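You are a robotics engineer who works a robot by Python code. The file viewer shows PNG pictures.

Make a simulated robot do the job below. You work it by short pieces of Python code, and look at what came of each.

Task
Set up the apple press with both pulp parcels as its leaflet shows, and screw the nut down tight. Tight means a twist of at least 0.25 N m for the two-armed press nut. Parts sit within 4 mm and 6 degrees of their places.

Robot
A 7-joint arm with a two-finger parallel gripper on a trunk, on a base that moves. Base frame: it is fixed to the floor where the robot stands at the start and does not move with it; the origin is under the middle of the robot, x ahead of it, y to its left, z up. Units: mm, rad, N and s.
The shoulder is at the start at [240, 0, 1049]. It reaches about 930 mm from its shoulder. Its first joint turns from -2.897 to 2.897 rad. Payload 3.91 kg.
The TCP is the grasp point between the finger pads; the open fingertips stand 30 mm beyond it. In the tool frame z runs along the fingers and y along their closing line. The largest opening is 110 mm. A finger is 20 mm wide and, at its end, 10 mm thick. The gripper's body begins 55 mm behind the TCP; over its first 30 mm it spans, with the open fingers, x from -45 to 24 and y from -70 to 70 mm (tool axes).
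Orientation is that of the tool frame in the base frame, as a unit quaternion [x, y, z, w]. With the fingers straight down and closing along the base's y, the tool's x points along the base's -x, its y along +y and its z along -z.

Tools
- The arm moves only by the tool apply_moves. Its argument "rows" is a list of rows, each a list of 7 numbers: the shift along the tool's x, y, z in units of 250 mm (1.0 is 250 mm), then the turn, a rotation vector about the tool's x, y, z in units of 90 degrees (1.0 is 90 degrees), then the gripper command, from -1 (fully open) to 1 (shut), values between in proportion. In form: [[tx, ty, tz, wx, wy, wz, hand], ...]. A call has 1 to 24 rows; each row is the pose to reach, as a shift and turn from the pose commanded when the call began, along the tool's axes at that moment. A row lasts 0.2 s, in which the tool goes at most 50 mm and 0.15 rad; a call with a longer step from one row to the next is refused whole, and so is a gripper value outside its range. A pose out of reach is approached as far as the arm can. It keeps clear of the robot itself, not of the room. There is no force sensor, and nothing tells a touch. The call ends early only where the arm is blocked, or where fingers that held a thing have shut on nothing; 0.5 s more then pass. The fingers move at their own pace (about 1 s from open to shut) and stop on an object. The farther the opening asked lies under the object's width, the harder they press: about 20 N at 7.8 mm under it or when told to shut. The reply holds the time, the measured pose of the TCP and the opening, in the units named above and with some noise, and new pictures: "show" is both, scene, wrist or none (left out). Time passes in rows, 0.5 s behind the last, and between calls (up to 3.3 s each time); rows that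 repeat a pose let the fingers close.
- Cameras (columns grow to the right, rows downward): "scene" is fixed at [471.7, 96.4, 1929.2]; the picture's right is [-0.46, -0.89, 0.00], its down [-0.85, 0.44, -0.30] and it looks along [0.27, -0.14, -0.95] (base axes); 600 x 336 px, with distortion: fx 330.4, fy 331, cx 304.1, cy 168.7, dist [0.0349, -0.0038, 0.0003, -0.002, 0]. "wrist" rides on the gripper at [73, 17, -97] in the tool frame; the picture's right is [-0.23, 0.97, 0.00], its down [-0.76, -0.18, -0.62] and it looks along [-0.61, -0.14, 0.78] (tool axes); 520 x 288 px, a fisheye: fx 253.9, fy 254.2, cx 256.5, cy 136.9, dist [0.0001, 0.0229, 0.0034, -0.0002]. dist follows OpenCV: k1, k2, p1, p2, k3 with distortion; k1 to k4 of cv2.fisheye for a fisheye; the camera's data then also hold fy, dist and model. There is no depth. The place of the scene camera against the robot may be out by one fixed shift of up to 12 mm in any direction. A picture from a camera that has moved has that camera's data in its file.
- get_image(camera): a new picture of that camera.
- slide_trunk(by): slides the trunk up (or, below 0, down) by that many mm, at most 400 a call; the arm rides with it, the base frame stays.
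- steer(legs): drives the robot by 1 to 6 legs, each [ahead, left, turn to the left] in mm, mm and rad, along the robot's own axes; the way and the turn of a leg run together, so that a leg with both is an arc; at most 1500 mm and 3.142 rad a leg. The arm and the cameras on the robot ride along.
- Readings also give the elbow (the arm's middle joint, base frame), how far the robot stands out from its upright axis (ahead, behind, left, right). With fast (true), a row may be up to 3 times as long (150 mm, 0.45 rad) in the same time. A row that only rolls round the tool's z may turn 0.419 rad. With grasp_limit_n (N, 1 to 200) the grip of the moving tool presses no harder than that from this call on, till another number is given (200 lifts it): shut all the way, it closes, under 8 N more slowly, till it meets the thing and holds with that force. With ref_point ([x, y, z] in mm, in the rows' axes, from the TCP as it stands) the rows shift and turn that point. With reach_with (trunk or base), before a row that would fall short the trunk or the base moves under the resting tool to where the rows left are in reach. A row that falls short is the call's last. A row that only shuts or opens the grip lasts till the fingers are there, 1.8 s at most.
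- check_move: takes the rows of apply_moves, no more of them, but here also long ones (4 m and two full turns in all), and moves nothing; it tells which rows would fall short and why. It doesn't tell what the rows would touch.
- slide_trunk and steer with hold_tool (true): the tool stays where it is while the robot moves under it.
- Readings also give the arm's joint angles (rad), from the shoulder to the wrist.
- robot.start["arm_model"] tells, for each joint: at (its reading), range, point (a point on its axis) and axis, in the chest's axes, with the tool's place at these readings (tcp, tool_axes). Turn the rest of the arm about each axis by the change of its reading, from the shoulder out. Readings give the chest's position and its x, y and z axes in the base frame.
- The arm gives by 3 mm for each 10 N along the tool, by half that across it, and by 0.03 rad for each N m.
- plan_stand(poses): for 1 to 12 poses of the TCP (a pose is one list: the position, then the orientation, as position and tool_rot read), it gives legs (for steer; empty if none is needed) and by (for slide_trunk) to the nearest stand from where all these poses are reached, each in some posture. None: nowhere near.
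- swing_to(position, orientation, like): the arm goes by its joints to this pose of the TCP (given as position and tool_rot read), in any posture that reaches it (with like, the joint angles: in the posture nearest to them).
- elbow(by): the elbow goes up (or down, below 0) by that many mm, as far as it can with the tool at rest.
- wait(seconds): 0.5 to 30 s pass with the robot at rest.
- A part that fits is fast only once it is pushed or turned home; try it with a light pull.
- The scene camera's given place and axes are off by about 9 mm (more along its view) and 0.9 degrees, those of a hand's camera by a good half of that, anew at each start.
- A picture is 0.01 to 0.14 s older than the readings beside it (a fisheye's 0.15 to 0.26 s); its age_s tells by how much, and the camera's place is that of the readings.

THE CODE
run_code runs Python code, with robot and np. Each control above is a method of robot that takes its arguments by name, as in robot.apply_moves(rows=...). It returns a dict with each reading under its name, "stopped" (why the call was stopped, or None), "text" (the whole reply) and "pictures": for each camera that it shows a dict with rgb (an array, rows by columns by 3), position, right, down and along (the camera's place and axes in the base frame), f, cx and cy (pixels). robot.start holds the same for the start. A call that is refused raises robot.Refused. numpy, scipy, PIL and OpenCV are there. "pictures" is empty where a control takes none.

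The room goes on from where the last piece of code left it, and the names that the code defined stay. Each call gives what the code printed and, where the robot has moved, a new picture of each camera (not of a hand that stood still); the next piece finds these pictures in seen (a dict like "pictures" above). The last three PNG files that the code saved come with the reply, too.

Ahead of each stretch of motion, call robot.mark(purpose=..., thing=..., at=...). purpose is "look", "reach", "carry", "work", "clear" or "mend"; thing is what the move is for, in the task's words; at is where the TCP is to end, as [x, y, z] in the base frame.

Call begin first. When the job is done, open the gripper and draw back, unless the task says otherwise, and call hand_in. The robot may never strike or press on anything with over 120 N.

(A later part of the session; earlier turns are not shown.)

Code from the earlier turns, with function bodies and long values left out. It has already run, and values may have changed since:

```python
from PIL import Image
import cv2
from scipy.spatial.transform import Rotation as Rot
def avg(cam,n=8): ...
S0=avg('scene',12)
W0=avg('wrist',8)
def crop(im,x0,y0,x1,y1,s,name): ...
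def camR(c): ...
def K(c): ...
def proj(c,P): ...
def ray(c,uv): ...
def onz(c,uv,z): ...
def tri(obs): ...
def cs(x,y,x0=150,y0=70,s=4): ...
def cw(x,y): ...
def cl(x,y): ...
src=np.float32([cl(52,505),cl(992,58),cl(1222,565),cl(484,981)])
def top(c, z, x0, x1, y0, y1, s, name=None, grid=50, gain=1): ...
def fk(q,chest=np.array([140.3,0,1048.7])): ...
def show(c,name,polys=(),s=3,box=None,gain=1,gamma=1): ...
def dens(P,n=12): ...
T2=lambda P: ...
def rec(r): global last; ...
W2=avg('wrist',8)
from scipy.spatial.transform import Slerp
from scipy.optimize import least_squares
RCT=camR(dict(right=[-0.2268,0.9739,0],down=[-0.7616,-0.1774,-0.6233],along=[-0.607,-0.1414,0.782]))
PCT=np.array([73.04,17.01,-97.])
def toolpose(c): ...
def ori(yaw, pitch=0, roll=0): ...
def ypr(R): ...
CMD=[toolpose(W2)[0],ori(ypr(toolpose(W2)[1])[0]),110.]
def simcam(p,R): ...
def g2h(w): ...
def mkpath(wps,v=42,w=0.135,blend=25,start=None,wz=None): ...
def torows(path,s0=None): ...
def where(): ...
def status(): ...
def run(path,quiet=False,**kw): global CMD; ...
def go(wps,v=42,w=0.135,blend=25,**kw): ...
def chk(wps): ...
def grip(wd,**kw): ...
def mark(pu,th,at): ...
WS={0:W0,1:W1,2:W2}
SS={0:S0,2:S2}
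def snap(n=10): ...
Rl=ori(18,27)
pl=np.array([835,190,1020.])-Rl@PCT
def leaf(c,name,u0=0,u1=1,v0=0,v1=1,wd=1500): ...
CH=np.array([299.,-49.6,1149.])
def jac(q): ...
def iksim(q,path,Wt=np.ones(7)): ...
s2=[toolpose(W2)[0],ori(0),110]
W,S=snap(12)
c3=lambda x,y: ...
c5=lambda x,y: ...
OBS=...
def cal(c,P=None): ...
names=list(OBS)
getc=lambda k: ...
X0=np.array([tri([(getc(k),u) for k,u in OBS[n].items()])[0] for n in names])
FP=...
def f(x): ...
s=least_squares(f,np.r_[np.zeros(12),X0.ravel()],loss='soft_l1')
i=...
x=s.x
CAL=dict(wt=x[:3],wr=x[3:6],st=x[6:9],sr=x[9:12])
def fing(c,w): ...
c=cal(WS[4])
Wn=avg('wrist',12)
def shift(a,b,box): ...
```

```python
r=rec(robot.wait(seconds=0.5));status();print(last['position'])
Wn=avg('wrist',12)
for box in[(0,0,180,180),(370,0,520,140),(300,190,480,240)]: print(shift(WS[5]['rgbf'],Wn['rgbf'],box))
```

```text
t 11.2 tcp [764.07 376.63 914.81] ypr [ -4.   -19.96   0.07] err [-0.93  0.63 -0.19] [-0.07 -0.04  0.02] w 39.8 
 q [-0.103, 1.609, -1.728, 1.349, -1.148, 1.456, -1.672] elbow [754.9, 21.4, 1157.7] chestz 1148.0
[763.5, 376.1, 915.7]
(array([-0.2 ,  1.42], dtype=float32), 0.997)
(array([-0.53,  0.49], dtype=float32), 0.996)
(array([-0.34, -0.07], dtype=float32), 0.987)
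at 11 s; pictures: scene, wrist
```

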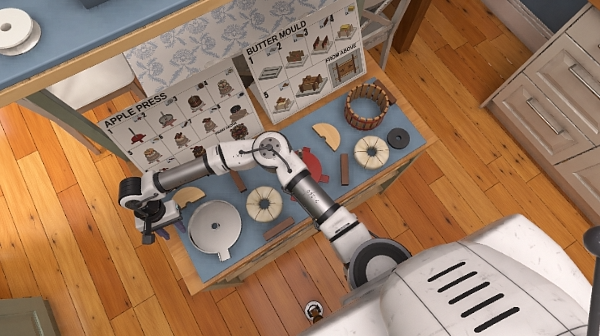

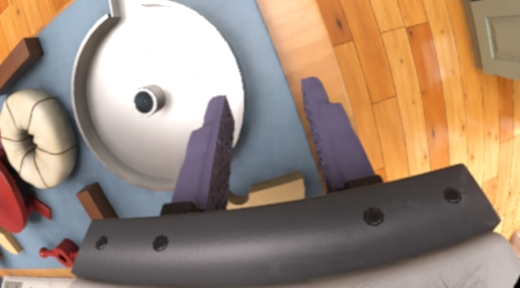

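```python
Wn['rd']=last;WS[5]=Wn;W0['rd']=dict(robot.start)
from scipy.ndimage import map_coordinates, gaussian_filter1d
M=dict(wtx=-3.9,wty=-7.6,wtz=8.6,wrx=-.75,wry=.09,wrz=.08,stx=3.4,sty=-21.7,stz=-15.8,srx=.63,sry=.55,srz=-.38,z0=803.)
def getcam(k,M):
    P=dict(wt=np.array([M['wtx'],M['wty'],M['wtz']]),wr=[M['wrx'],M['wry'],M['wrz']],st=np.array([M['stx'],M['sty'],M['stz']]),sr=[M['srx'],M['sry'],M['srz']])
    if isinstance(k,str): return cal(SS[int(k[1:])],P)
    c=cal(WS[k],P);d=np.array([M.get(f'v{k}_{i}',0.) for i in range(6)])
    if d.any():
        Q=Rot.from_rotvec(np.radians(d[3:])).as_matrix();c['position']=c['tp']+Q@(c['position']-c['tp'])+d[:3];c['tp']=c['tp']+d[:3];c['tR']=Q@c['tR']
        for a in('right','down','along'):c[a]=Q@c[a]
    c['f']=c['f']*(1+M.get('wf',0)/100);c['fy']=c['fy']*(1+M.get('wf',0)/100);c['cx']+=M.get('wcx',0);c['cy']+=M.get('wcy',0)
    return c
def rz(a): a=np.radians(a);return np.array([[np.cos(a),-np.sin(a),0],[np.sin(a),np.cos(a),0],[0,0,1]])
def circ(x,y,z,r,a0=0,a1=360,n=48): a=np.radians(np.linspace(a0,a1,n));return np.c_[x+r*np.cos(a),y+r*np.sin(a),np.full(n,z)]
def seg(a,b,n=8,m=.12): a=np.array(a,float);b=np.array(b,float);return a+np.linspace(m,1-m,n)[:,None]*(b-a)
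def nearArc(c,x,y,z,r,n=16,far=False):
    d=c['position'][:2]-[x,y];D=np.linalg.norm(d);a=np.degrees(np.arctan2(d[1],d[0]));h=np.degrees(np.arccos(min(r/D,.999)))*.85
    return circ(x,y,z,r,a-h+180*far,a+h+180*far,n)
def sil(c,x,y,za,zb,r,n=8):
    d=c['position'][:2]-[x,y];D=np.linalg.norm(d);a=np.arctan2(d[1],d[0]);h=np.arccos(min(r/D,.999))
    return [seg([x+r*np.cos(a+s*h),y+r*np.sin(a+s*h),za],[x+r*np.cos(a+s*h),y+r*np.sin(a+s*h),zb],n) for s in(1,-1)]
def boxc(c,x,y,zb,a,L,w,h,toponly=False):
    R=rz(a);C=[np.array([x,y,zb])+R@[sx*L/2,sy*w/2,0] for sx,sy in((1,1),(-1,1),(-1,-1),(1,-1))];H=np.array([0,0,h]);o=[]
    for i in range(4):
        A,B=C[i],C[(i+1)%4];n=10 if i%2==0 else 4;m=.1 if i%2==0 else .25;nn=np.cross(B-A,[0,0,1]);nn/=np.linalg.norm(nn)
        v=c['position']-(A+B)/2;vis=nn@v/(v@v)*h*c['f']
        o.append((seg(A+H,B+H,n,m),vis<0 or vis>3));o.append((seg(A,B,n,m),vis>3 and not toponly))
    return o
def m_mat(M,c):
    R=rz(M['mat_a']);C=[np.array([M['mat_x'],M['mat_y'],M['z0']])+R@[sx*M['mat_L']/2,sy*M['mat_W']/2,0] for sx,sy in((1,1),(-1,1),(-1,-1),(1,-1))]
    return [seg(C[i],C[(i+1)%4],16 if i%2==0 else 40,.02) for i in range(4)]
def m_block(n): return lambda M,c: boxc(c,M[n+'_x'],M[n+'_y'],M['z0']+M.get(n+'_z',0),M[n+'_a'],M['b_L'],M['b_w'],M['b_h'])
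def m_half(n):
    def f(M,c):
        x,y,a,R,t,g=M[n+'_x'],M[n+'_y'],M[n+'_a'],M['h_R'],M['h_t'],M['h_g'];z=M['z0']+M.get(n+'_z',0);Q=rz(a);O=np.array([x,y,z])
        v=c['position']-O;vis=-(Q[:,0]@v)/(v@v)*t*c['f']
        o=[circ(x,y,z+t,R,a-84,a+84,24),(circ(x,y,z+t,M['h_r'],a-60,a+60,6),c['model']=='fisheye')]
        for s in(1,-1): o+=[(seg(O+Q@[g,s*12,t],O+Q@[g,s*R,t]),vis<0.5 or vis>2),(seg(O+Q@[g,s*12,0],O+Q@[g,s*R,0]),vis>3)]
        return o
    return f
def m_tray(M,c):
    x,y,z=M['t_x'],M['t_y'],M['z0']+M.get('t_z',0);near=np.linalg.norm(c['position']-[x,y,z])<350
    return [circ(x,y,z+M['t_h'],M['t_R'],M['t_a']+16,M['t_a']+344,60),(circ(x,y,z+M['t_bh'],M['t_ri'],n=20),near),(nearArc(c,x,y,z+M['t_f'],M['t_ro'],8),near)]
def m_stand(M,c):
    x,y,z=M['s_x'],M['s_y'],M['z0'];o=[circ(x,y,z+M['s_h'],M['s_R'],n=60)]
    for i in range(4):
        Q=rz(M['s_a']+45+90*i);O=np.array([x,y,z+M['s_fh']]);w=M['s_fw']/2;r=M['s_fr']
        o+=[seg(O+Q@[r,-w,0],O+Q@[r,w,0],4,.25)]+[seg(O+Q@[r-18,s*w,0],O+Q@[r,s*w,0],4,.2) for s in(1,-1)]
    return o
def m_wash(M,c): return [circ(M['w_x'],M['w_y'],M['z0']+M.get('w_z',0)+M['w_h'],M['w_R']),circ(M['w_x'],M['w_y'],M['z0']+M.get('w_z',0)+M['w_h'],M['w_r'],n=16)]
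def m_fing(M,c):
    if c['model']!='fisheye': return []
    T=lambda P:c['tp']+P@c['tR'].T;h=c['rd']['gripper_width']/2+M.get('f_dw',0);w=M['f_w'];L=M['f_L'];o=[]
    for s in(1,-1): o+=[T(seg([w,s*h,L],[-w,s*h,L],6,.2)),T(seg([-w,s*h,L],[-w,s*h,-30],10)),T(seg([w,s*h,L],[w,s*(h+6),L],3,.25))]
    return o
MOD=dict(mat=m_mat,bA=m_block('bA'),bB=m_block('bB'),bC=m_block('bC'),bD=m_block('bD'),h1=m_half('h1'),h2=m_half('h2'),tray=m_tray,stand=m_stand,fing=m_fing)
cS=getcam('S0',M)
def s2w(x,y,z): return onz(cS,proj(S0,[x,y,815.]),z)[:2]
def setp(n,xy,**k):
    M[n+'_x'],M[n+'_y']=map(float,xy)
    for a,b in k.items(): M[n+'_'+a]=float(b)
setp('mat',s2w(795,-44,803),a=4.6,L=321,W=897)
setp('bA',s2w(870,162,825),a=3.5);setp('bB',onz(cS,c5(642,790),825)[:2],a=93);setp('bC',s2w(720,-191,825),a=-27);setp('bD',s2w(922,-477,825),a=9)
M.update(b_L=112.,b_w=22.,b_h=22.,h_R=62.,h_t=14.,h_g=0.,h_r=11.,f_w=10.,f_L=30.)
setp('h1',s2w(852,343,817),a=3);setp('h2',s2w(857,-179,817),a=-77)
setp('t',s2w(745,292,825),a=176,R=87,h=22,bh=22,ri=9,ro=12,f=3)
setp('s',s2w(778,-46,808),a=5,R=72,h=40,fh=5,fw=24,fr=98)
BODY=np.array([c3(*p) for p in[(200,864),(212,815),(275,655),(680,626),(1000,574),(1390,487),(1505,660),(1560,740),(1560,864)]])
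def gmask(c):
    m=np.zeros(c['rgb'].shape[:2],np.uint8)
    if c['model']=='fisheye':
        cv2.fillPoly(m,[np.int32(BODY)],1);h=c['rd']['gripper_width']/2
        for s in(1,-1):
            P=np.array([[x,s*(h+y),z] for x in(-10,10) for y,z in((0,30),(10,30),(14,5),(18,-45),(0,-45))])
            cv2.fillConvexPoly(m,cv2.convexHull(np.int32(proj(c,c['tp']+P@c['tR'].T))),1)
        m=cv2.dilate(m,np.ones((9,9),np.uint8))
    m[:3]=1;m[-3:]=1;m[:,:3]=1;m[:,-3:]=1
    return m
def curves(n,M,c):
    return [(q if isinstance(q,tuple) else (q,True)) for q in MOD[n](M,c)]
def assoc(k,n,M,rng=3,thr=8):
    c=getcam(k,M);cv=curves(n,M,c)
    if not cv: return None
    m=gmask(c);im=c['rgbf'];UV=[];N=[];OK=[]
    for P,v in cv:
        uv=proj(c,P);t=np.gradient(uv,axis=0);t/=np.linalg.norm(t,axis=1)[:,None]+1e-9;UV.append(uv);N.append(np.c_[-t[:,1],t[:,0]]);OK.append(np.ones(len(P),bool)&v)
    UV=np.concatenate(UV);N=np.concatenate(N);OK=np.concatenate(OK)
    iu=np.clip(np.round(UV).astype(int),0,[im.shape[1]-1,im.shape[0]-1])
    if n!='fing': OK&=m[iu[:,1],iu[:,0]]==0
    ss=np.arange(-rng-1,rng+1.01,.125);Q=UV[:,None]+ss[None,:,None]*N[:,None]
    pr=np.stack([cv2.remap(im[...,j].astype(np.float32),Q[...,0].astype(np.float32),Q[...,1].astype(np.float32),cv2.INTER_CUBIC,borderMode=cv2.BORDER_REPLICATE) for j in range(3)],-1)
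    g=np.linalg.norm(gaussian_filter1d(pr,4,axis=1,order=1),axis=2)*8
    pk=np.zeros_like(g,bool);pk[:,1:-1]=(g[:,1:-1]>=g[:,2:])&(g[:,1:-1]>g[:,:-2]);pk&=(abs(ss)<=rng)
    sc=g*pk*np.exp(-.5*(ss/rng*1.2)**2);j=sc.argmax(1);ii=np.arange(len(j));OK&=(g[ii,j]>thr)&pk[ii,j]
    return (k,n,OK,Q[ii,j][OK],N[OK])
PRI=dict(wtx=(0,6),wty=(0,6),wtz=(0,6),wrx=(0,.5),wry=(0,.5),wrz=(0,.5),stx=(0,12),sty=(0,12),stz=(0,15),srx=(0,.8),sry=(0,.8),srz=(0,.8),wf=(0,.5),wcx=(0,1),wcy=(0,1),f_w=(10,.2),f_L=(30,.3),f_dw=(0,.3))
VS={}
def fit(pairs,free,rngs=(4,2.5,1.5),sig=.5,extra=None,pri={},verbose=True,M_=None):
    MM=M if M_ is None else M_
    pr=dict(PRI)
    for p in free:
        if p[0]=='v' and p[1].isdigit():
            k,i=map(int,p[1:].split('_'));pr[p]=(0,VS.get(k,1)*(.6 if i<3 else .08))
    pr.update(pri);x00={p:MM.get(p,0.) for p in free}
    for rng in rngs:
        A=[a for a in (assoc(k,n,MM,rng) for k,ns in pairs.items() for n in ns) if a and a[2].any()]
        def f(x,split=False):
            P=dict(MM);P.update(zip(free,x));C={k:getcam(k,P) for k in pairs}
            r=[((proj(C[k],np.concatenate([q[0] for q in curves(n,P,C[k])])[ok])-T)*N).sum(1)/sig for k,n,ok,T,N in A]
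            if split: return r
            r.append([(P[p]-pr[p][0])/pr[p][1] if p in pr else (P[p]-x00[p])/20 for p in free])
            if extra: r.append(extra(P))
            return np.concatenate(r)
        nd=sum(a[2].sum() for a in A)
        def loss(z):
            o=np.stack([z,np.ones_like(z),np.zeros_like(z)]);t=1+z[:nd];o[0,:nd]=np.log(t);o[1,:nd]=1/t;o[2,:nd]=0;return o
        s=least_squares(f,[MM.get(p,0.) for p in free],loss=loss,max_nfev=8,diff_step=None,x_scale='jac');MM.update(zip(free,map(float,s.x)))
    sd=np.sqrt(np.diag(np.linalg.inv(s.jac.T@s.jac)))
    if verbose:
        print(' '.join(f'{p}={MM[p]:.2f}±{e:.2f}' for p,e in zip(free,sd)))
        print(' '.join(f'{a[0]}/{a[1]}:{len(r)},{np.median(abs(r))*sig:.2f}' for a,r in zip(A,f(s.x,True))))
def over(k,ns,name,**kw):
    c=getcam(k,M);return show(c,name,[P for n in ns for P,v in curves(n,M,c) if np.any(v)],**kw)
vv=lambda *ks:[f'v{k}_{i}' for k in ks for i in range(6)]
pp=lambda n,s:[n+'_'+a for a in s.split()]
CALP='wtx wty wtz wrx wry wrz stx sty stz srx sry srz'.split()
VS.update({1:2,2:2,3:3,4:4})
pairs={'S0':['mat','bA','bC','h1','h2','tray','stand'],'S3':['bB'],0:['mat','bA','bB','h1','tray','stand'],1:['mat','bA','bB','h1','tray','stand'],2:['mat','bA','bB','bC','h1','tray','stand'],4:['mat','bA','h1','tray','stand','fing'],5:['mat','bA','bB','h1','tray','stand','fing']}
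objp=['z0']+pp('mat','x y a L W')+pp('bA','x y a')+pp('bB','x y a')+pp('bC','x y a')+pp('b','L w h')+pp('h1','x y a')+pp('h2','x y a')+pp('h','R t r g')+pp('t','x y R h bh ri ro')+pp('s','x y a R h fw fr')
import time;t=time.time()
fit(pairs,CALP+objp+vv(0,1,2,4,5)+['f_w','f_L','f_dw'],rngs=(5,3,2,1.5));print(time.time()-t)
over(4,pairs[4],'a.png');over(5,pairs[5],'b.png');over('S0',pairs['S0'],'c.png',s=5,box=(150,70,440,300));
```

```text
wtx=-1.83±0.22 wty=-6.49±0.18 wtz=6.52±0.45 wrx=-0.27±0.06 wry=-0.36±0.08 wrz=-0.12±0.07 stx=-9.72±4.06 sty=-8.95±2.92 stz=-16.47±2.26 srx=-0.19±0.14 sry=-0.33±0.22 srz=-0.15±0.09 z0=810.24±0.95 mat_x=788.73±0.95 mat_y=-55.16±1.08 mat_a=4.79±0.09 mat_L=320.33±0.68 mat_W=896.58±1.96 bA_x=855.91±0.88 bA_y=146.18±0.65 bA_a=3.17±0.27 bB_x=632.47±0.63 bB_y=92.47±0.69 bB_a=95.95±0.28 bC_x=710.00±1.08 bC_y=-198.97±1.24 bC_a=-27.20±0.77 b_L=108.83±0.45 b_w=23.23±0.19 b_h=22.38±0.23 h1_x=841.18±0.92 h1_y=323.82±0.58 h1_a=3.50±0.16 h2_x=843.81±1.33 h2_y=-185.16±1.71 h2_a=-77.51±6.61 h_R=61.49±0.29 h_t=16.35±0.23 h_r=10.26±0.40 h_g=0.97±0.41 t_x=734.29±0.61 t_y=273.44±0.49 t_R=85.17±0.17 t_h=20.17±0.34 t_bh=21.00±0.48 t_ri=11.01±0.14 t_ro=11.87±0.23 s_x=768.46±0.90 s_y=-56.92±0.89 s_a=5.08±0.14 s_R=71.04±0.20 s_h=39.48±0.25 s_fw=27.32±0.36 s_fr=99.96±0.32 v0_0=0.12±0.51 v0_1=0.33±0.49 v0_2=-0.09±0.51 v0_3=0.04±0.06 v0_4=0.02±0.06 v0_5=0.04±0.06 v1_0=-0.57±0.73 v1_1=0.64±0.77 v1_2=1.67±0.84 v1_3=0.03±0.07 v1_4=0.06±0.09 v1_5=0.11±0.07 v2_0=1.02±0.76 v2_1=0.78±0.69 v2_2=0.45±0.70 v2_3=0.02±0.07 v2_4=0.10±0.09 v2_5=0.06±0.07 v4_0=1.47±0.68 v4_1=-0.78±0.62 v4_2=0.43±0.64 v4_3=-0.25±0.10 v4_4=-0.69±0.14 v4_5=0.12±0.09 v5_0=-0.32±0.54 v5_1=-0.60±0.50 v5_2=-0.45±0.53 v5_3=-0.03±0.06 v5_4=-0.04±0.07 v5_5=-0.04±0.06 f_w=9.66±0.08 f_L=30.00±0.30 f_dw=0.50±0.09
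S0/mat:106,0.14 S0/bA:14,0.14 S0/bC:14,0.13 S0/h1:24,0.24 S0/h2:24,0.05 S0/tray:60,0.29 S0/stand:108,0.17 S3/bB:18,0.54 0/mat:62,0.13 0/bA:17,0.12 0/bB:33,0.13 0/h1:61,0.13 0/tray:59,0.43 0/stand:54,0.12 1/mat:84,0.12 1/bA:19,0.14 1/bB:34,0.25 1/h1:62,0.14 1/tray:59,0.28 1/stand:58,0.25 2/mat:88,0.24 2/bA:22,0.13 2/bB:14,0.10 2/bC:22,0.12 2/h1:62,0.15 2/tray:59,0.42 2/stand:77,0.15 4/mat:32,0.11 4/bA:36,0.12 4/h1:62,0.14 4/tray:21,1.05 4/stand:28,0.32 4/fing:38,0.14 5/mat:26,0.15 5/bA:17,0.25 5/bB:30,0.20 5/h1:19,0.13 5/tray:67,0.31 5/stand:39,0.58 5/fing:36,0.32
28.209620714187622
at 11 s; pictures: a.png, b.png, c.png
```

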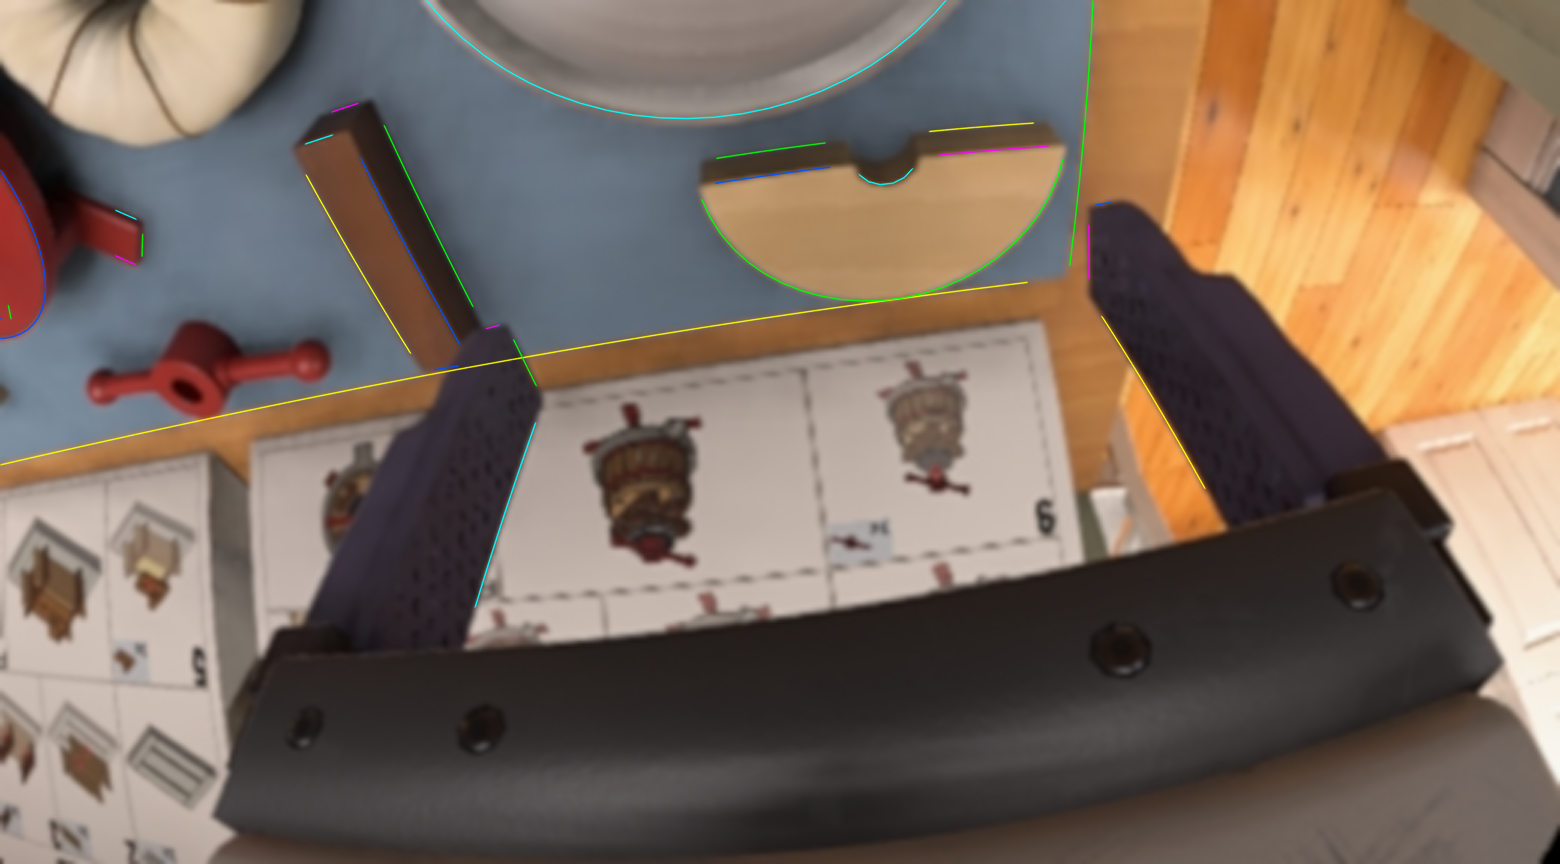

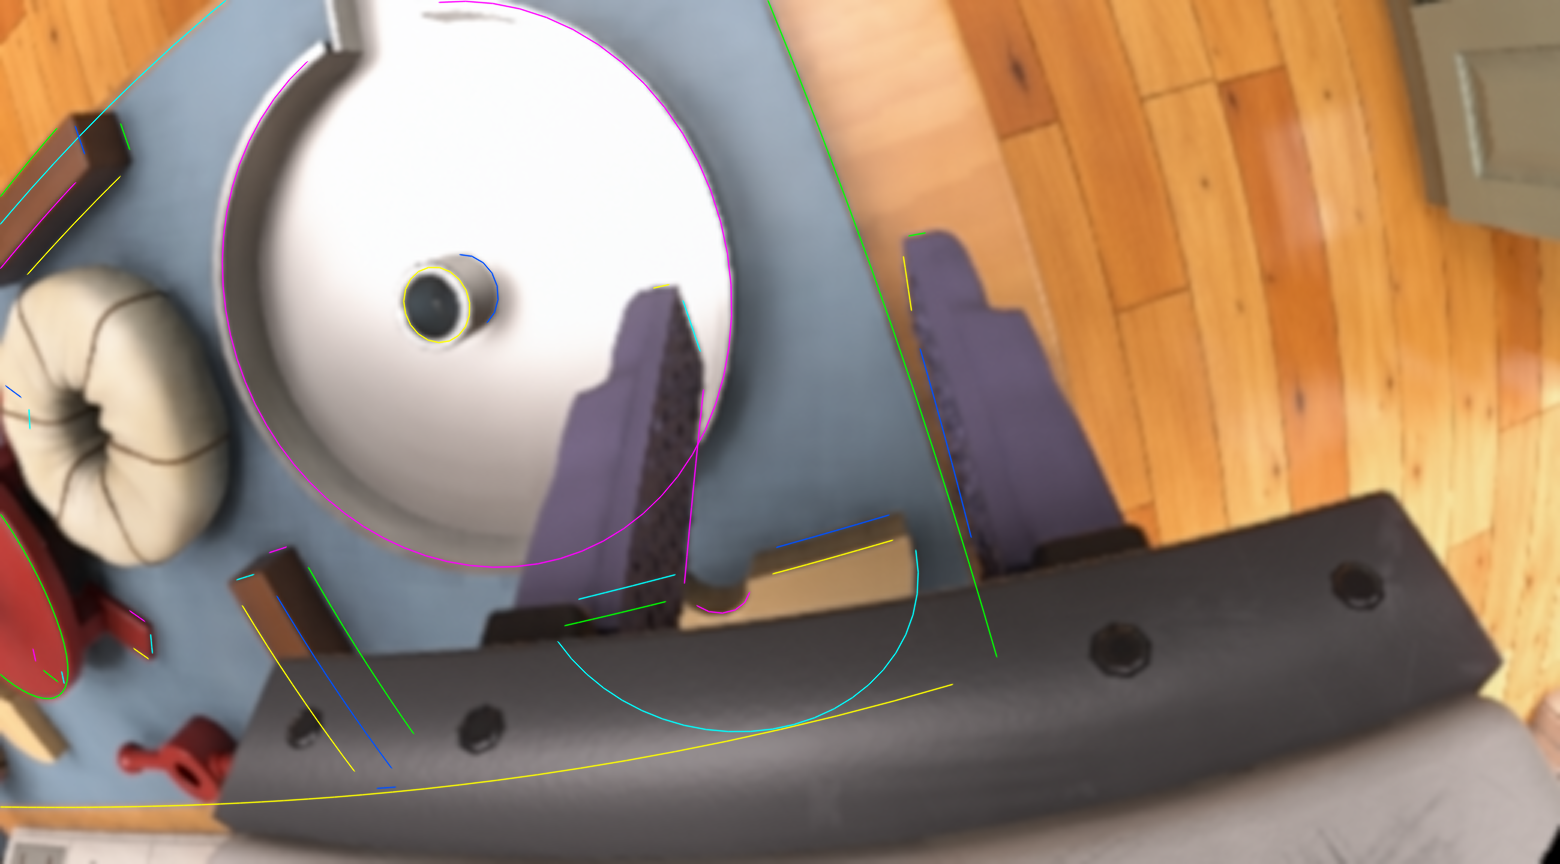

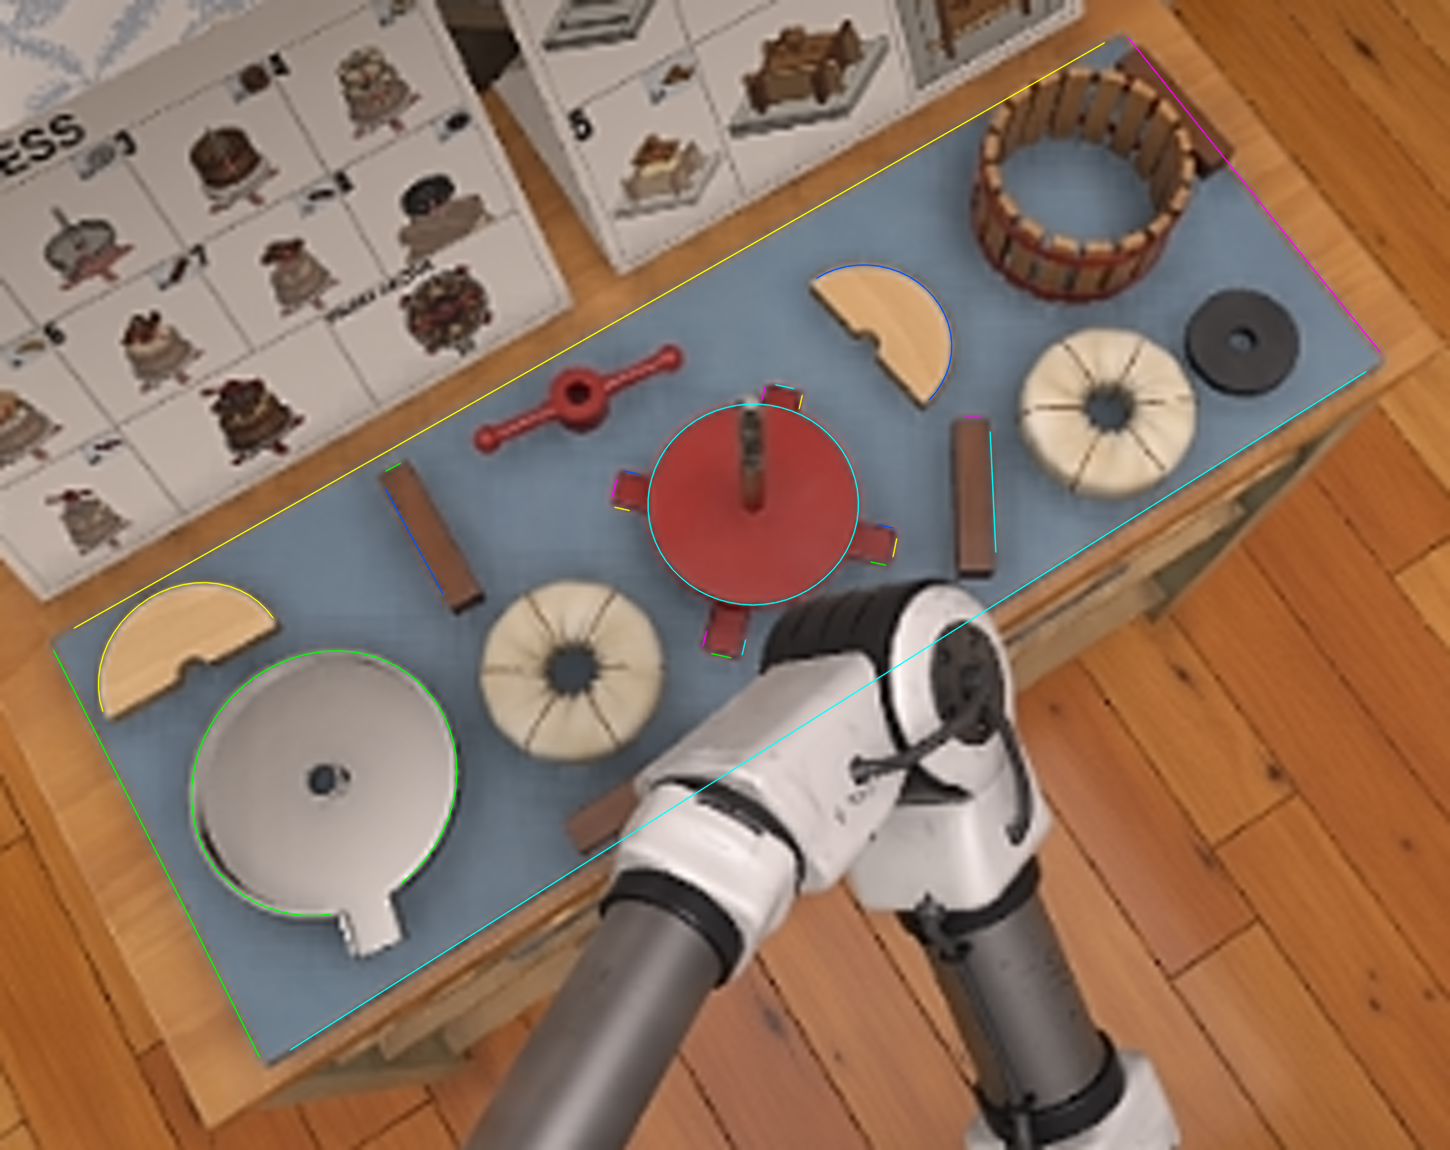

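```python
cS=getcam('S0',M)
def hz(c,uv,x,y):
    v=ray(c,uv);t=((np.array([x,y])-c['position'][:2])@v[:2])/(v[:2]@v[:2]);return c['position']+t*v
print('rod top',hz(cS,c5(750,402),M['s_x'],M['s_y']))
def prof(M,n=40):
    t=np.linspace(0,2*np.pi,n,endpoint=False);e=2/M['p_e'];sg=lambda a:np.sign(a)*abs(a)**e
    return (M['p_R']+M['p_r'])/2+(M['p_R']-M['p_r'])/2*sg(np.cos(t)),M['p_h']/2*(1+sg(np.sin(t)))
def m_parc(n):
    def f(M,c):
        O=np.array([M[n+'_x'],M[n+'_y'],M['z0']+M.get(n+'_z',0)+M['p_h']/2]);a=(M['p_R']-M['p_r'])/2;b=M['p_h']/2;Rm=M['p_R']-a;e=M['p_e'];qq=e/(e-1);o=[]
        Q=Rot.from_rotvec(np.radians([M.get(n+'_rx',0),M.get(n+'_ry',0),0])).as_matrix();C=(c['position']-O)@Q
        for s,N in((1,48),(-1,24)):
            ph=np.linspace(0,2*np.pi,N);u=np.c_[np.cos(ph),np.sin(ph),0*ph];cr=u@C-Rm;cz=C[2];r=np.full(N,s*a);z=np.zeros(N)
            for it in range(4):
                nr=s*(cz-z);nz=-s*(cr-r);A=a*nr;B=b*nz;h=(abs(A)**qq+abs(B)**qq)**(1/qq)
                r=a*np.sign(A)*abs(A/h)**(qq-1);z=b*np.sign(B)*abs(B/h)**(qq-1)
            o.append((O+(u*(Rm+r)[:,None]+np.c_[0*z,0*z,z])@Q.T,s>0 or np.hypot(*C[:2])/C[2]<.5))
        return o
    return f
def m_bask(M,c):
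    x,y,z=M['k_x'],M['k_y'],M['z0']+M.get('k_z',0)
    return [nearArc(c,x,y,z+M['k_h'],M['k_R'],24,True),nearArc(c,x,y,z+M['k_h'],M['k_r'],24),nearArc(c,x,y,z,M['k_r'],24,True)[4:-4],nearArc(c,x,y,z,M['k_R'],24)]
MOD.update(p1=m_parc('p1'),p2=m_parc('p2'),bask=m_bask,wash=m_wash)
M.update(p_R=60.,p_r=17.,p_h=38.,p_e=2.6)
setp('p1',onz(cS,c5(572,670),829)[:2]);setp('p2',onz(cS,c5(1107,411),829)[:2]);setp('k',onz(cS,c5(1089,161),888)[:2],R=72,r=65,h=78);setp('w',onz(cS,c5(1243,340),824)[:2],R=39,r=9,h=14)
pr2={'S0':['p1','p2','bask','wash'],0:['p1','p2'],1:['p1','p2','bask'],2:['p1','p2','bask','wash'],4:['p1'],5:['p1']}
fit(pr2,pp('p1','x y')+pp('p2','x y')+pp('p','R r h e')+pp('k','x y R r h')+pp('w','x y R'))
over(5,['p1'],'a.png',s=8,box=(0,70,130,200));over('S0',pr2['S0'],'b.png',s=8,box=(240,70,420,230))
a=top(getcam(2,M),822,590,850,150,400,3);b=top(getcam(0,M),830,590,850,150,400,3);Image.fromarray(np.hstack([a,b])).save('c.png')
```

```text
rod top [ 768.25  -57.36 1036.47]
p1_x=726.70±0.16 p1_y=99.67±0.18 p2_x=720.41±0.26 p2_y=-312.64±0.32 p_R=59.31±0.15 p_r=18.81±0.24 p_h=45.04±0.43 p_e=1.80±0.05 k_x=867.66±0.37 k_y=-368.56±0.41 k_R=67.69±0.40 k_r=67.37±0.39 k_h=85.05±0.76 w_x=721.70±0.29 w_y=-424.01±0.33 w_R=40.89±0.24
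S0/p1:72,0.27 S0/p2:72,0.37 S0/bask:87,0.26 S0/wash:64,0.27 0/p1:46,0.31 0/p2:30,0.31 1/p1:41,0.42 1/p2:31,0.32 1/bask:2,0.31 2/p1:70,0.41 2/p2:47,0.44 2/bask:63,0.26 2/wash:60,0.38 4/p1:19,0.46 5/p1:36,1.13
at 11 s; pictures: a.png, b.png, c.png
```

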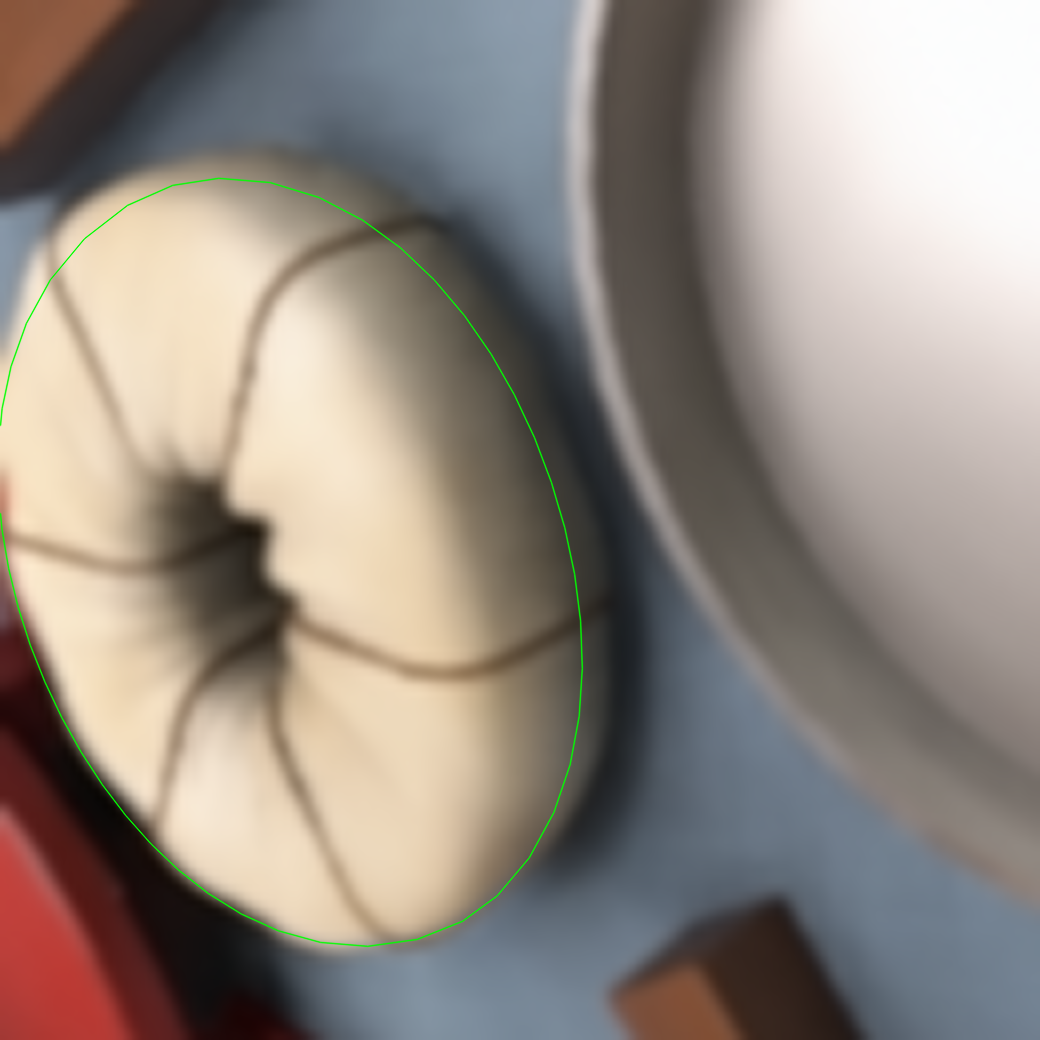

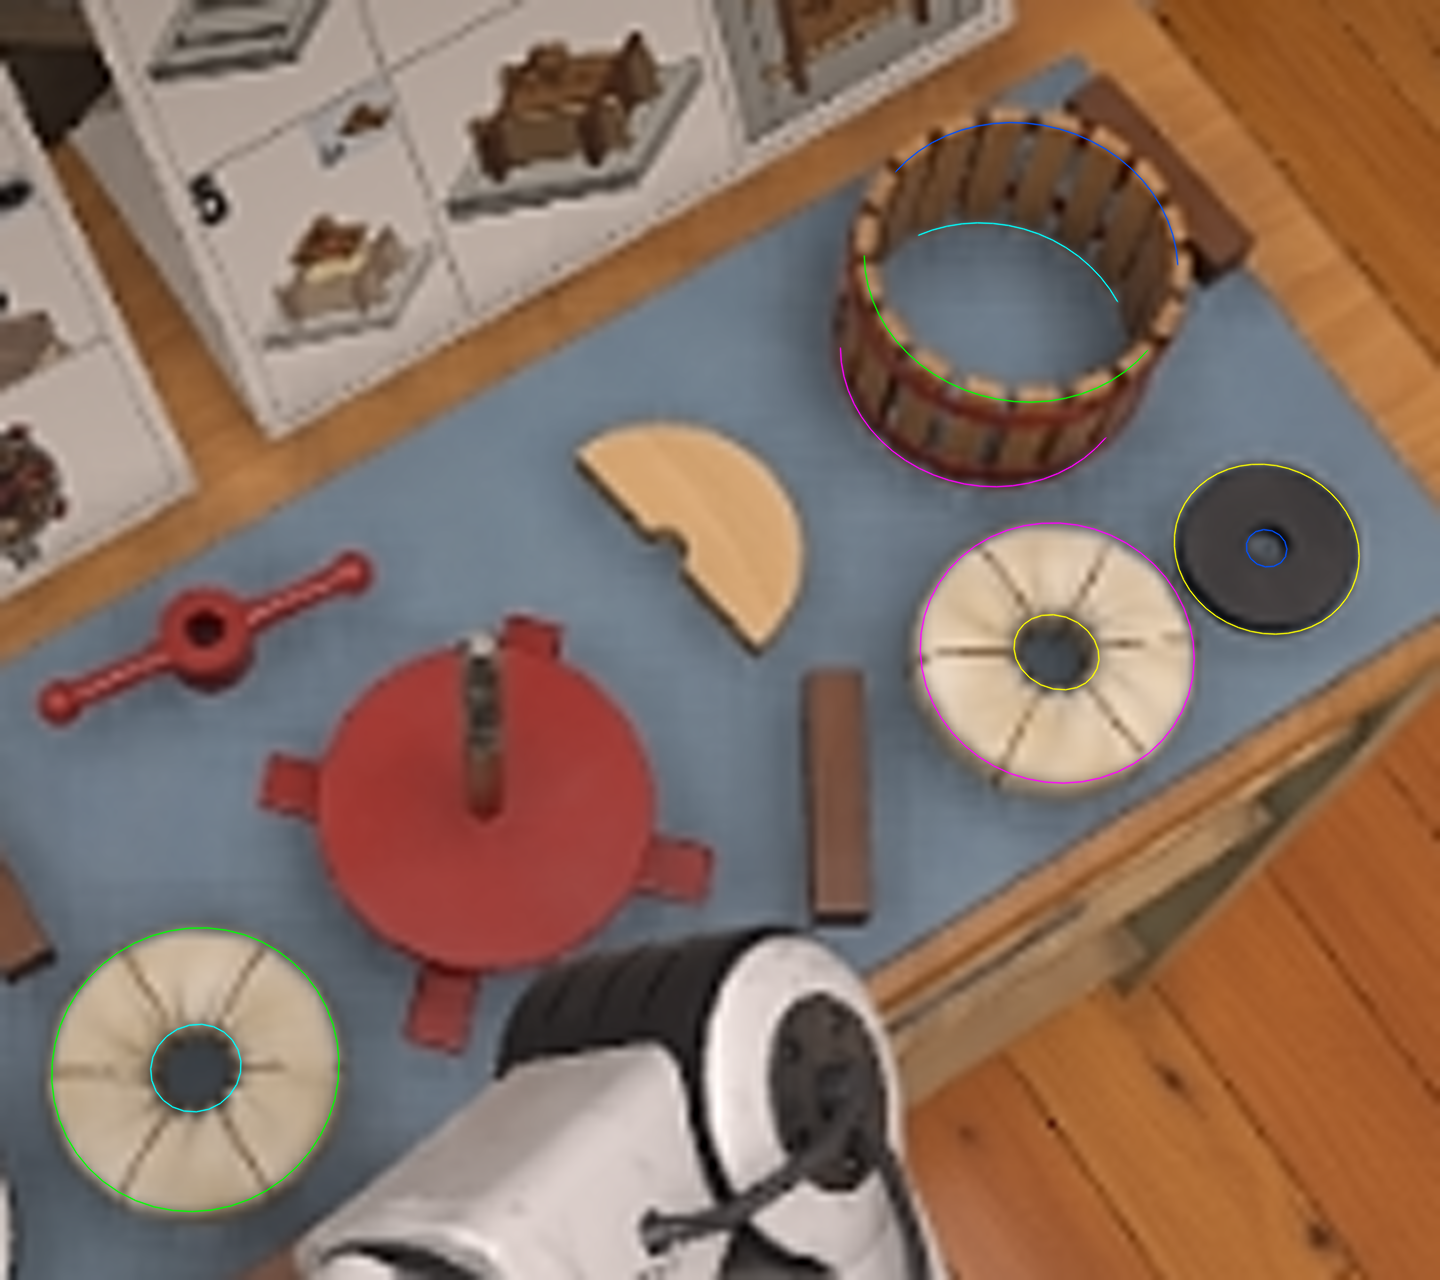

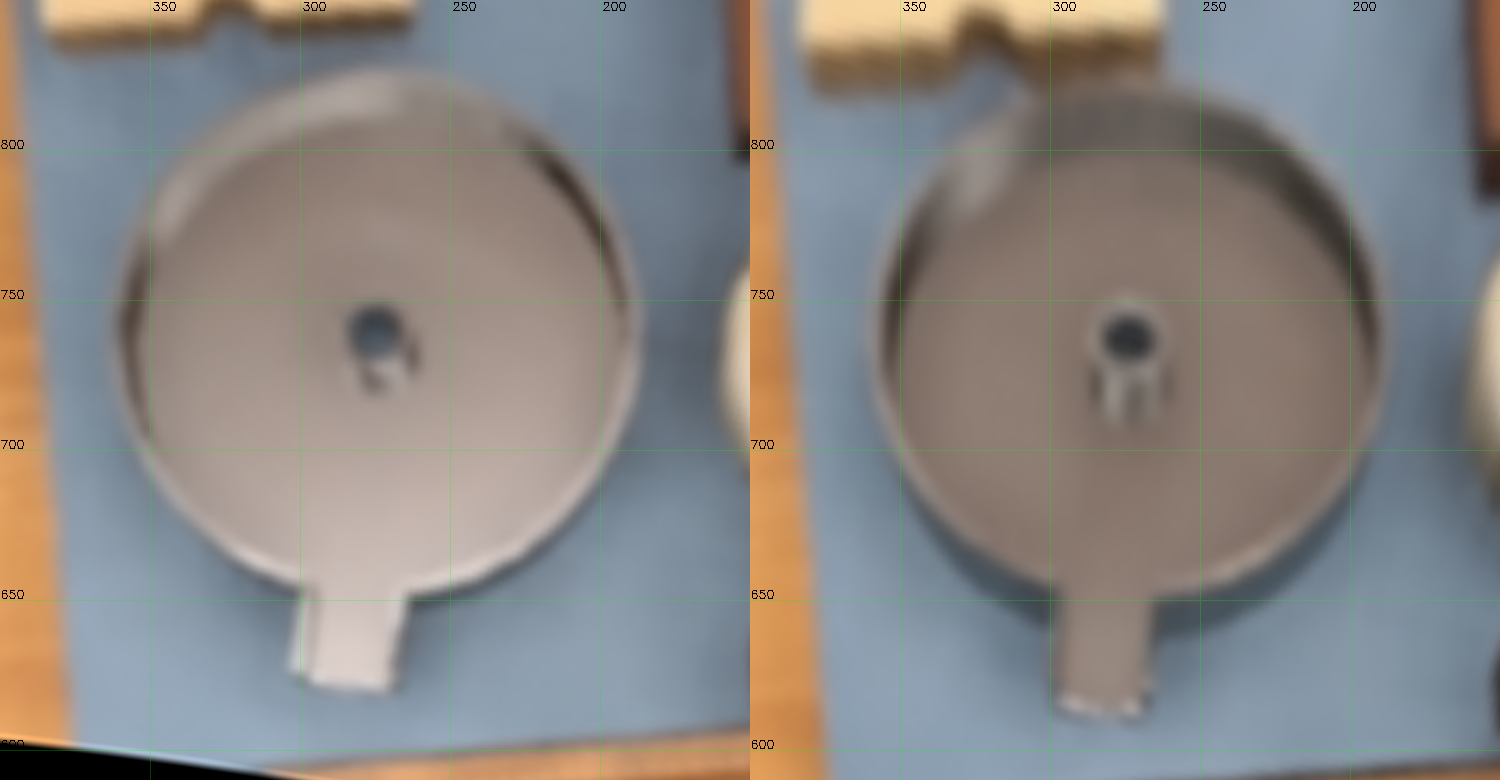

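```python
M['t_a']=174.7
q3e=[0.325,2.056,-2.007,1.782,-1.634,0.855,-1.925]
segs=[(W2['rd']['joint angles'],mkpath([(pl,Rl,110)],start=s2),WS[3]['rd']['joint angles']),
(q3e,mkpath([([800,290,965],ori(8,10),110)],start=[pl,Rl,110]),WS[4]['rd']['joint angles']),
(WS[4]['rd']['joint angles'],mkpath([([765,376,915],ori(-4,-20),110)],start=[[800,290,965],ori(8,10),110]),WS[5]['rd']['joint angles'])]
for q0,pa,q1 in segs:
    q=iksim(q0,pa)[-1];print(q,np.array(q1),fk(q,CH)[2][3],fk(q1,CH)[2][3])
def segd(a,b,c,d):
    A=np.linspace(a,b,30);B=np.linspace(c,d,30);return np.linalg.norm(A[:,None]-B[None],axis=2).min()
def armclear(q):
    P=fk(q,CH)[2];r0=np.array([M['s_x'],M['s_y'],850]);r1=r0+[0,0,188]
    return min(segd(P[i],P[i+1],r0,r1) for i in(1,2,3,4))
pg=np.array([M['t_x'],M['t_y'],845.5])+rz(-4)@[0,85,0]
for q in iksim(last['joint angles'],mkpath([(pg,ori(-4),30)])): print(q,fk(q,CH)[2][3],armclear(q))
print(robot.check_move(rows=torows(mkpath([(pg,ori(-4),30)]))))
```

```text
[ 0.41  1.44 -1.46  1.77 -2.08  1.46 -2.12] [ 0.43  1.58 -1.58  1.78 -1.98  1.32 -2.05] [ 740.17 -161.22 1104.36] [ 740.59 -168.61 1151.97]
[ 0.09  2.06 -1.94  1.83 -1.34  1.11 -1.65] [ 0.15  1.87 -1.76  1.83 -1.5   1.31 -1.62] [ 724.7   -46.38 1306.37] [ 746.58  -67.73 1247.54]
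[-0.1   1.61 -1.73  1.35 -1.15  1.45 -1.68] [-0.1   1.61 -1.73  1.35 -1.15  1.46 -1.67] [ 753.46   22.12 1157.37] [ 753.46   22.11 1157.25]
[-0.08  1.63 -1.78  1.46 -1.25  1.37 -1.59] [ 754.65   15.29 1161.53] 143.68216359770102
[-0.08  1.65 -1.85  1.56 -1.37  1.29 -1.48] [ 754.73   13.64 1166.55] 147.16082221297717
[-0.09  1.66 -1.91  1.65 -1.5   1.22 -1.36] [ 753.79   17.39 1171.03] 152.84648882193906
{'stopped': None, 'text': 'every row is in reach', 'every row is in reach': '', 'pictures': {}}
at 11 s; pictures: scene, wrist
```

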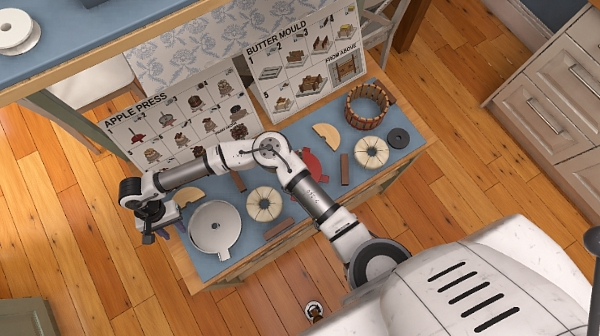

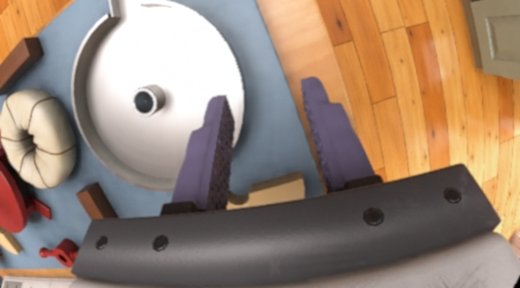

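```python
def mkpath(wps,v=42,w=0.135,blend=25,start=None,ein=(.6,),eout=(.5,.12)):
    s0=start or CMD
    P=[np.array(s0[0],float)];Rs=[s0[1]];G=[s0[2]];T=[0.]
    for wp in wps:
        p=P[-1] if wp[0] is None else np.array(wp[0],float);R=Rs[-1] if wp[1] is None else wp[1];g=G[-1] if wp[2] is None else wp[2];vv_=wp[3] if len(wp)>3 else v
        a=Rot.from_matrix(Rs[-1].T@R).magnitude()
        T.append(T[-1]+max(np.linalg.norm(p-P[-1])/vv_,a/w,1e-3));P.append(p);Rs.append(R);G.append(g)
    T=np.array(T);P=np.array(P)
    if T[-1]<=sum(eout): st_=list(eout)
    else: st_=list(ein)+[1]*max(0,int(np.ceil(T[-1]-sum(ein)-sum(eout)-1e-6)))+list(eout)
    ts=np.cumsum(st_)/np.sum(st_)*T[-1]
    sl=Slerp(T,Rot.from_matrix(np.array(Rs)))
    V=np.diff(P,axis=0)/np.diff(T)[:,None];out=[]
    for t in ts:
        p=np.array([np.interp(t,T,P[:,k]) for k in range(3)])
        for i in range(1,len(T)-1):
            sp=max(np.linalg.norm(V[i-1]),np.linalg.norm(V[i]),1e-6)
            h=min(blend/sp,(T[i]-T[i-1])/2,(T[i+1]-T[i])/2)
            if h>0 and abs(t-T[i])<h: p=p+(V[i]-V[i-1])*(h-abs(t-T[i]))**2/(4*h)
        out.append((p,sl(min(t,T[-1])).as_matrix(),float(np.interp(t,T,G))))
    return out
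mark('reach','juice tray',pg)
go([(pg+[0,0,28],ori(-4),28),(pg,None,None,20)])
W,S=snap();k=max(WS)
pairs[k]=['mat','bA','h1','tray','stand','fing']
over(k,pairs[k],'a.png');
```

```text
["joints allow a turn about the tool's z of: [4.363, -1.571]"]
t 12.8 tcp [743.41 360.05 846.88] ypr [-4.18  0.02  0.21] err [3.18 1.82 1.38] [-0.21 -0.   -0.18] w 28.4 
 q [-0.098, 1.663, -1.909, 1.641, -1.496, 1.23, -1.361] elbow [753.7, 19.7, 1170.4] chestz 1148.0
view 6
at 13 s; pictures: scene, wrist, a.png
```

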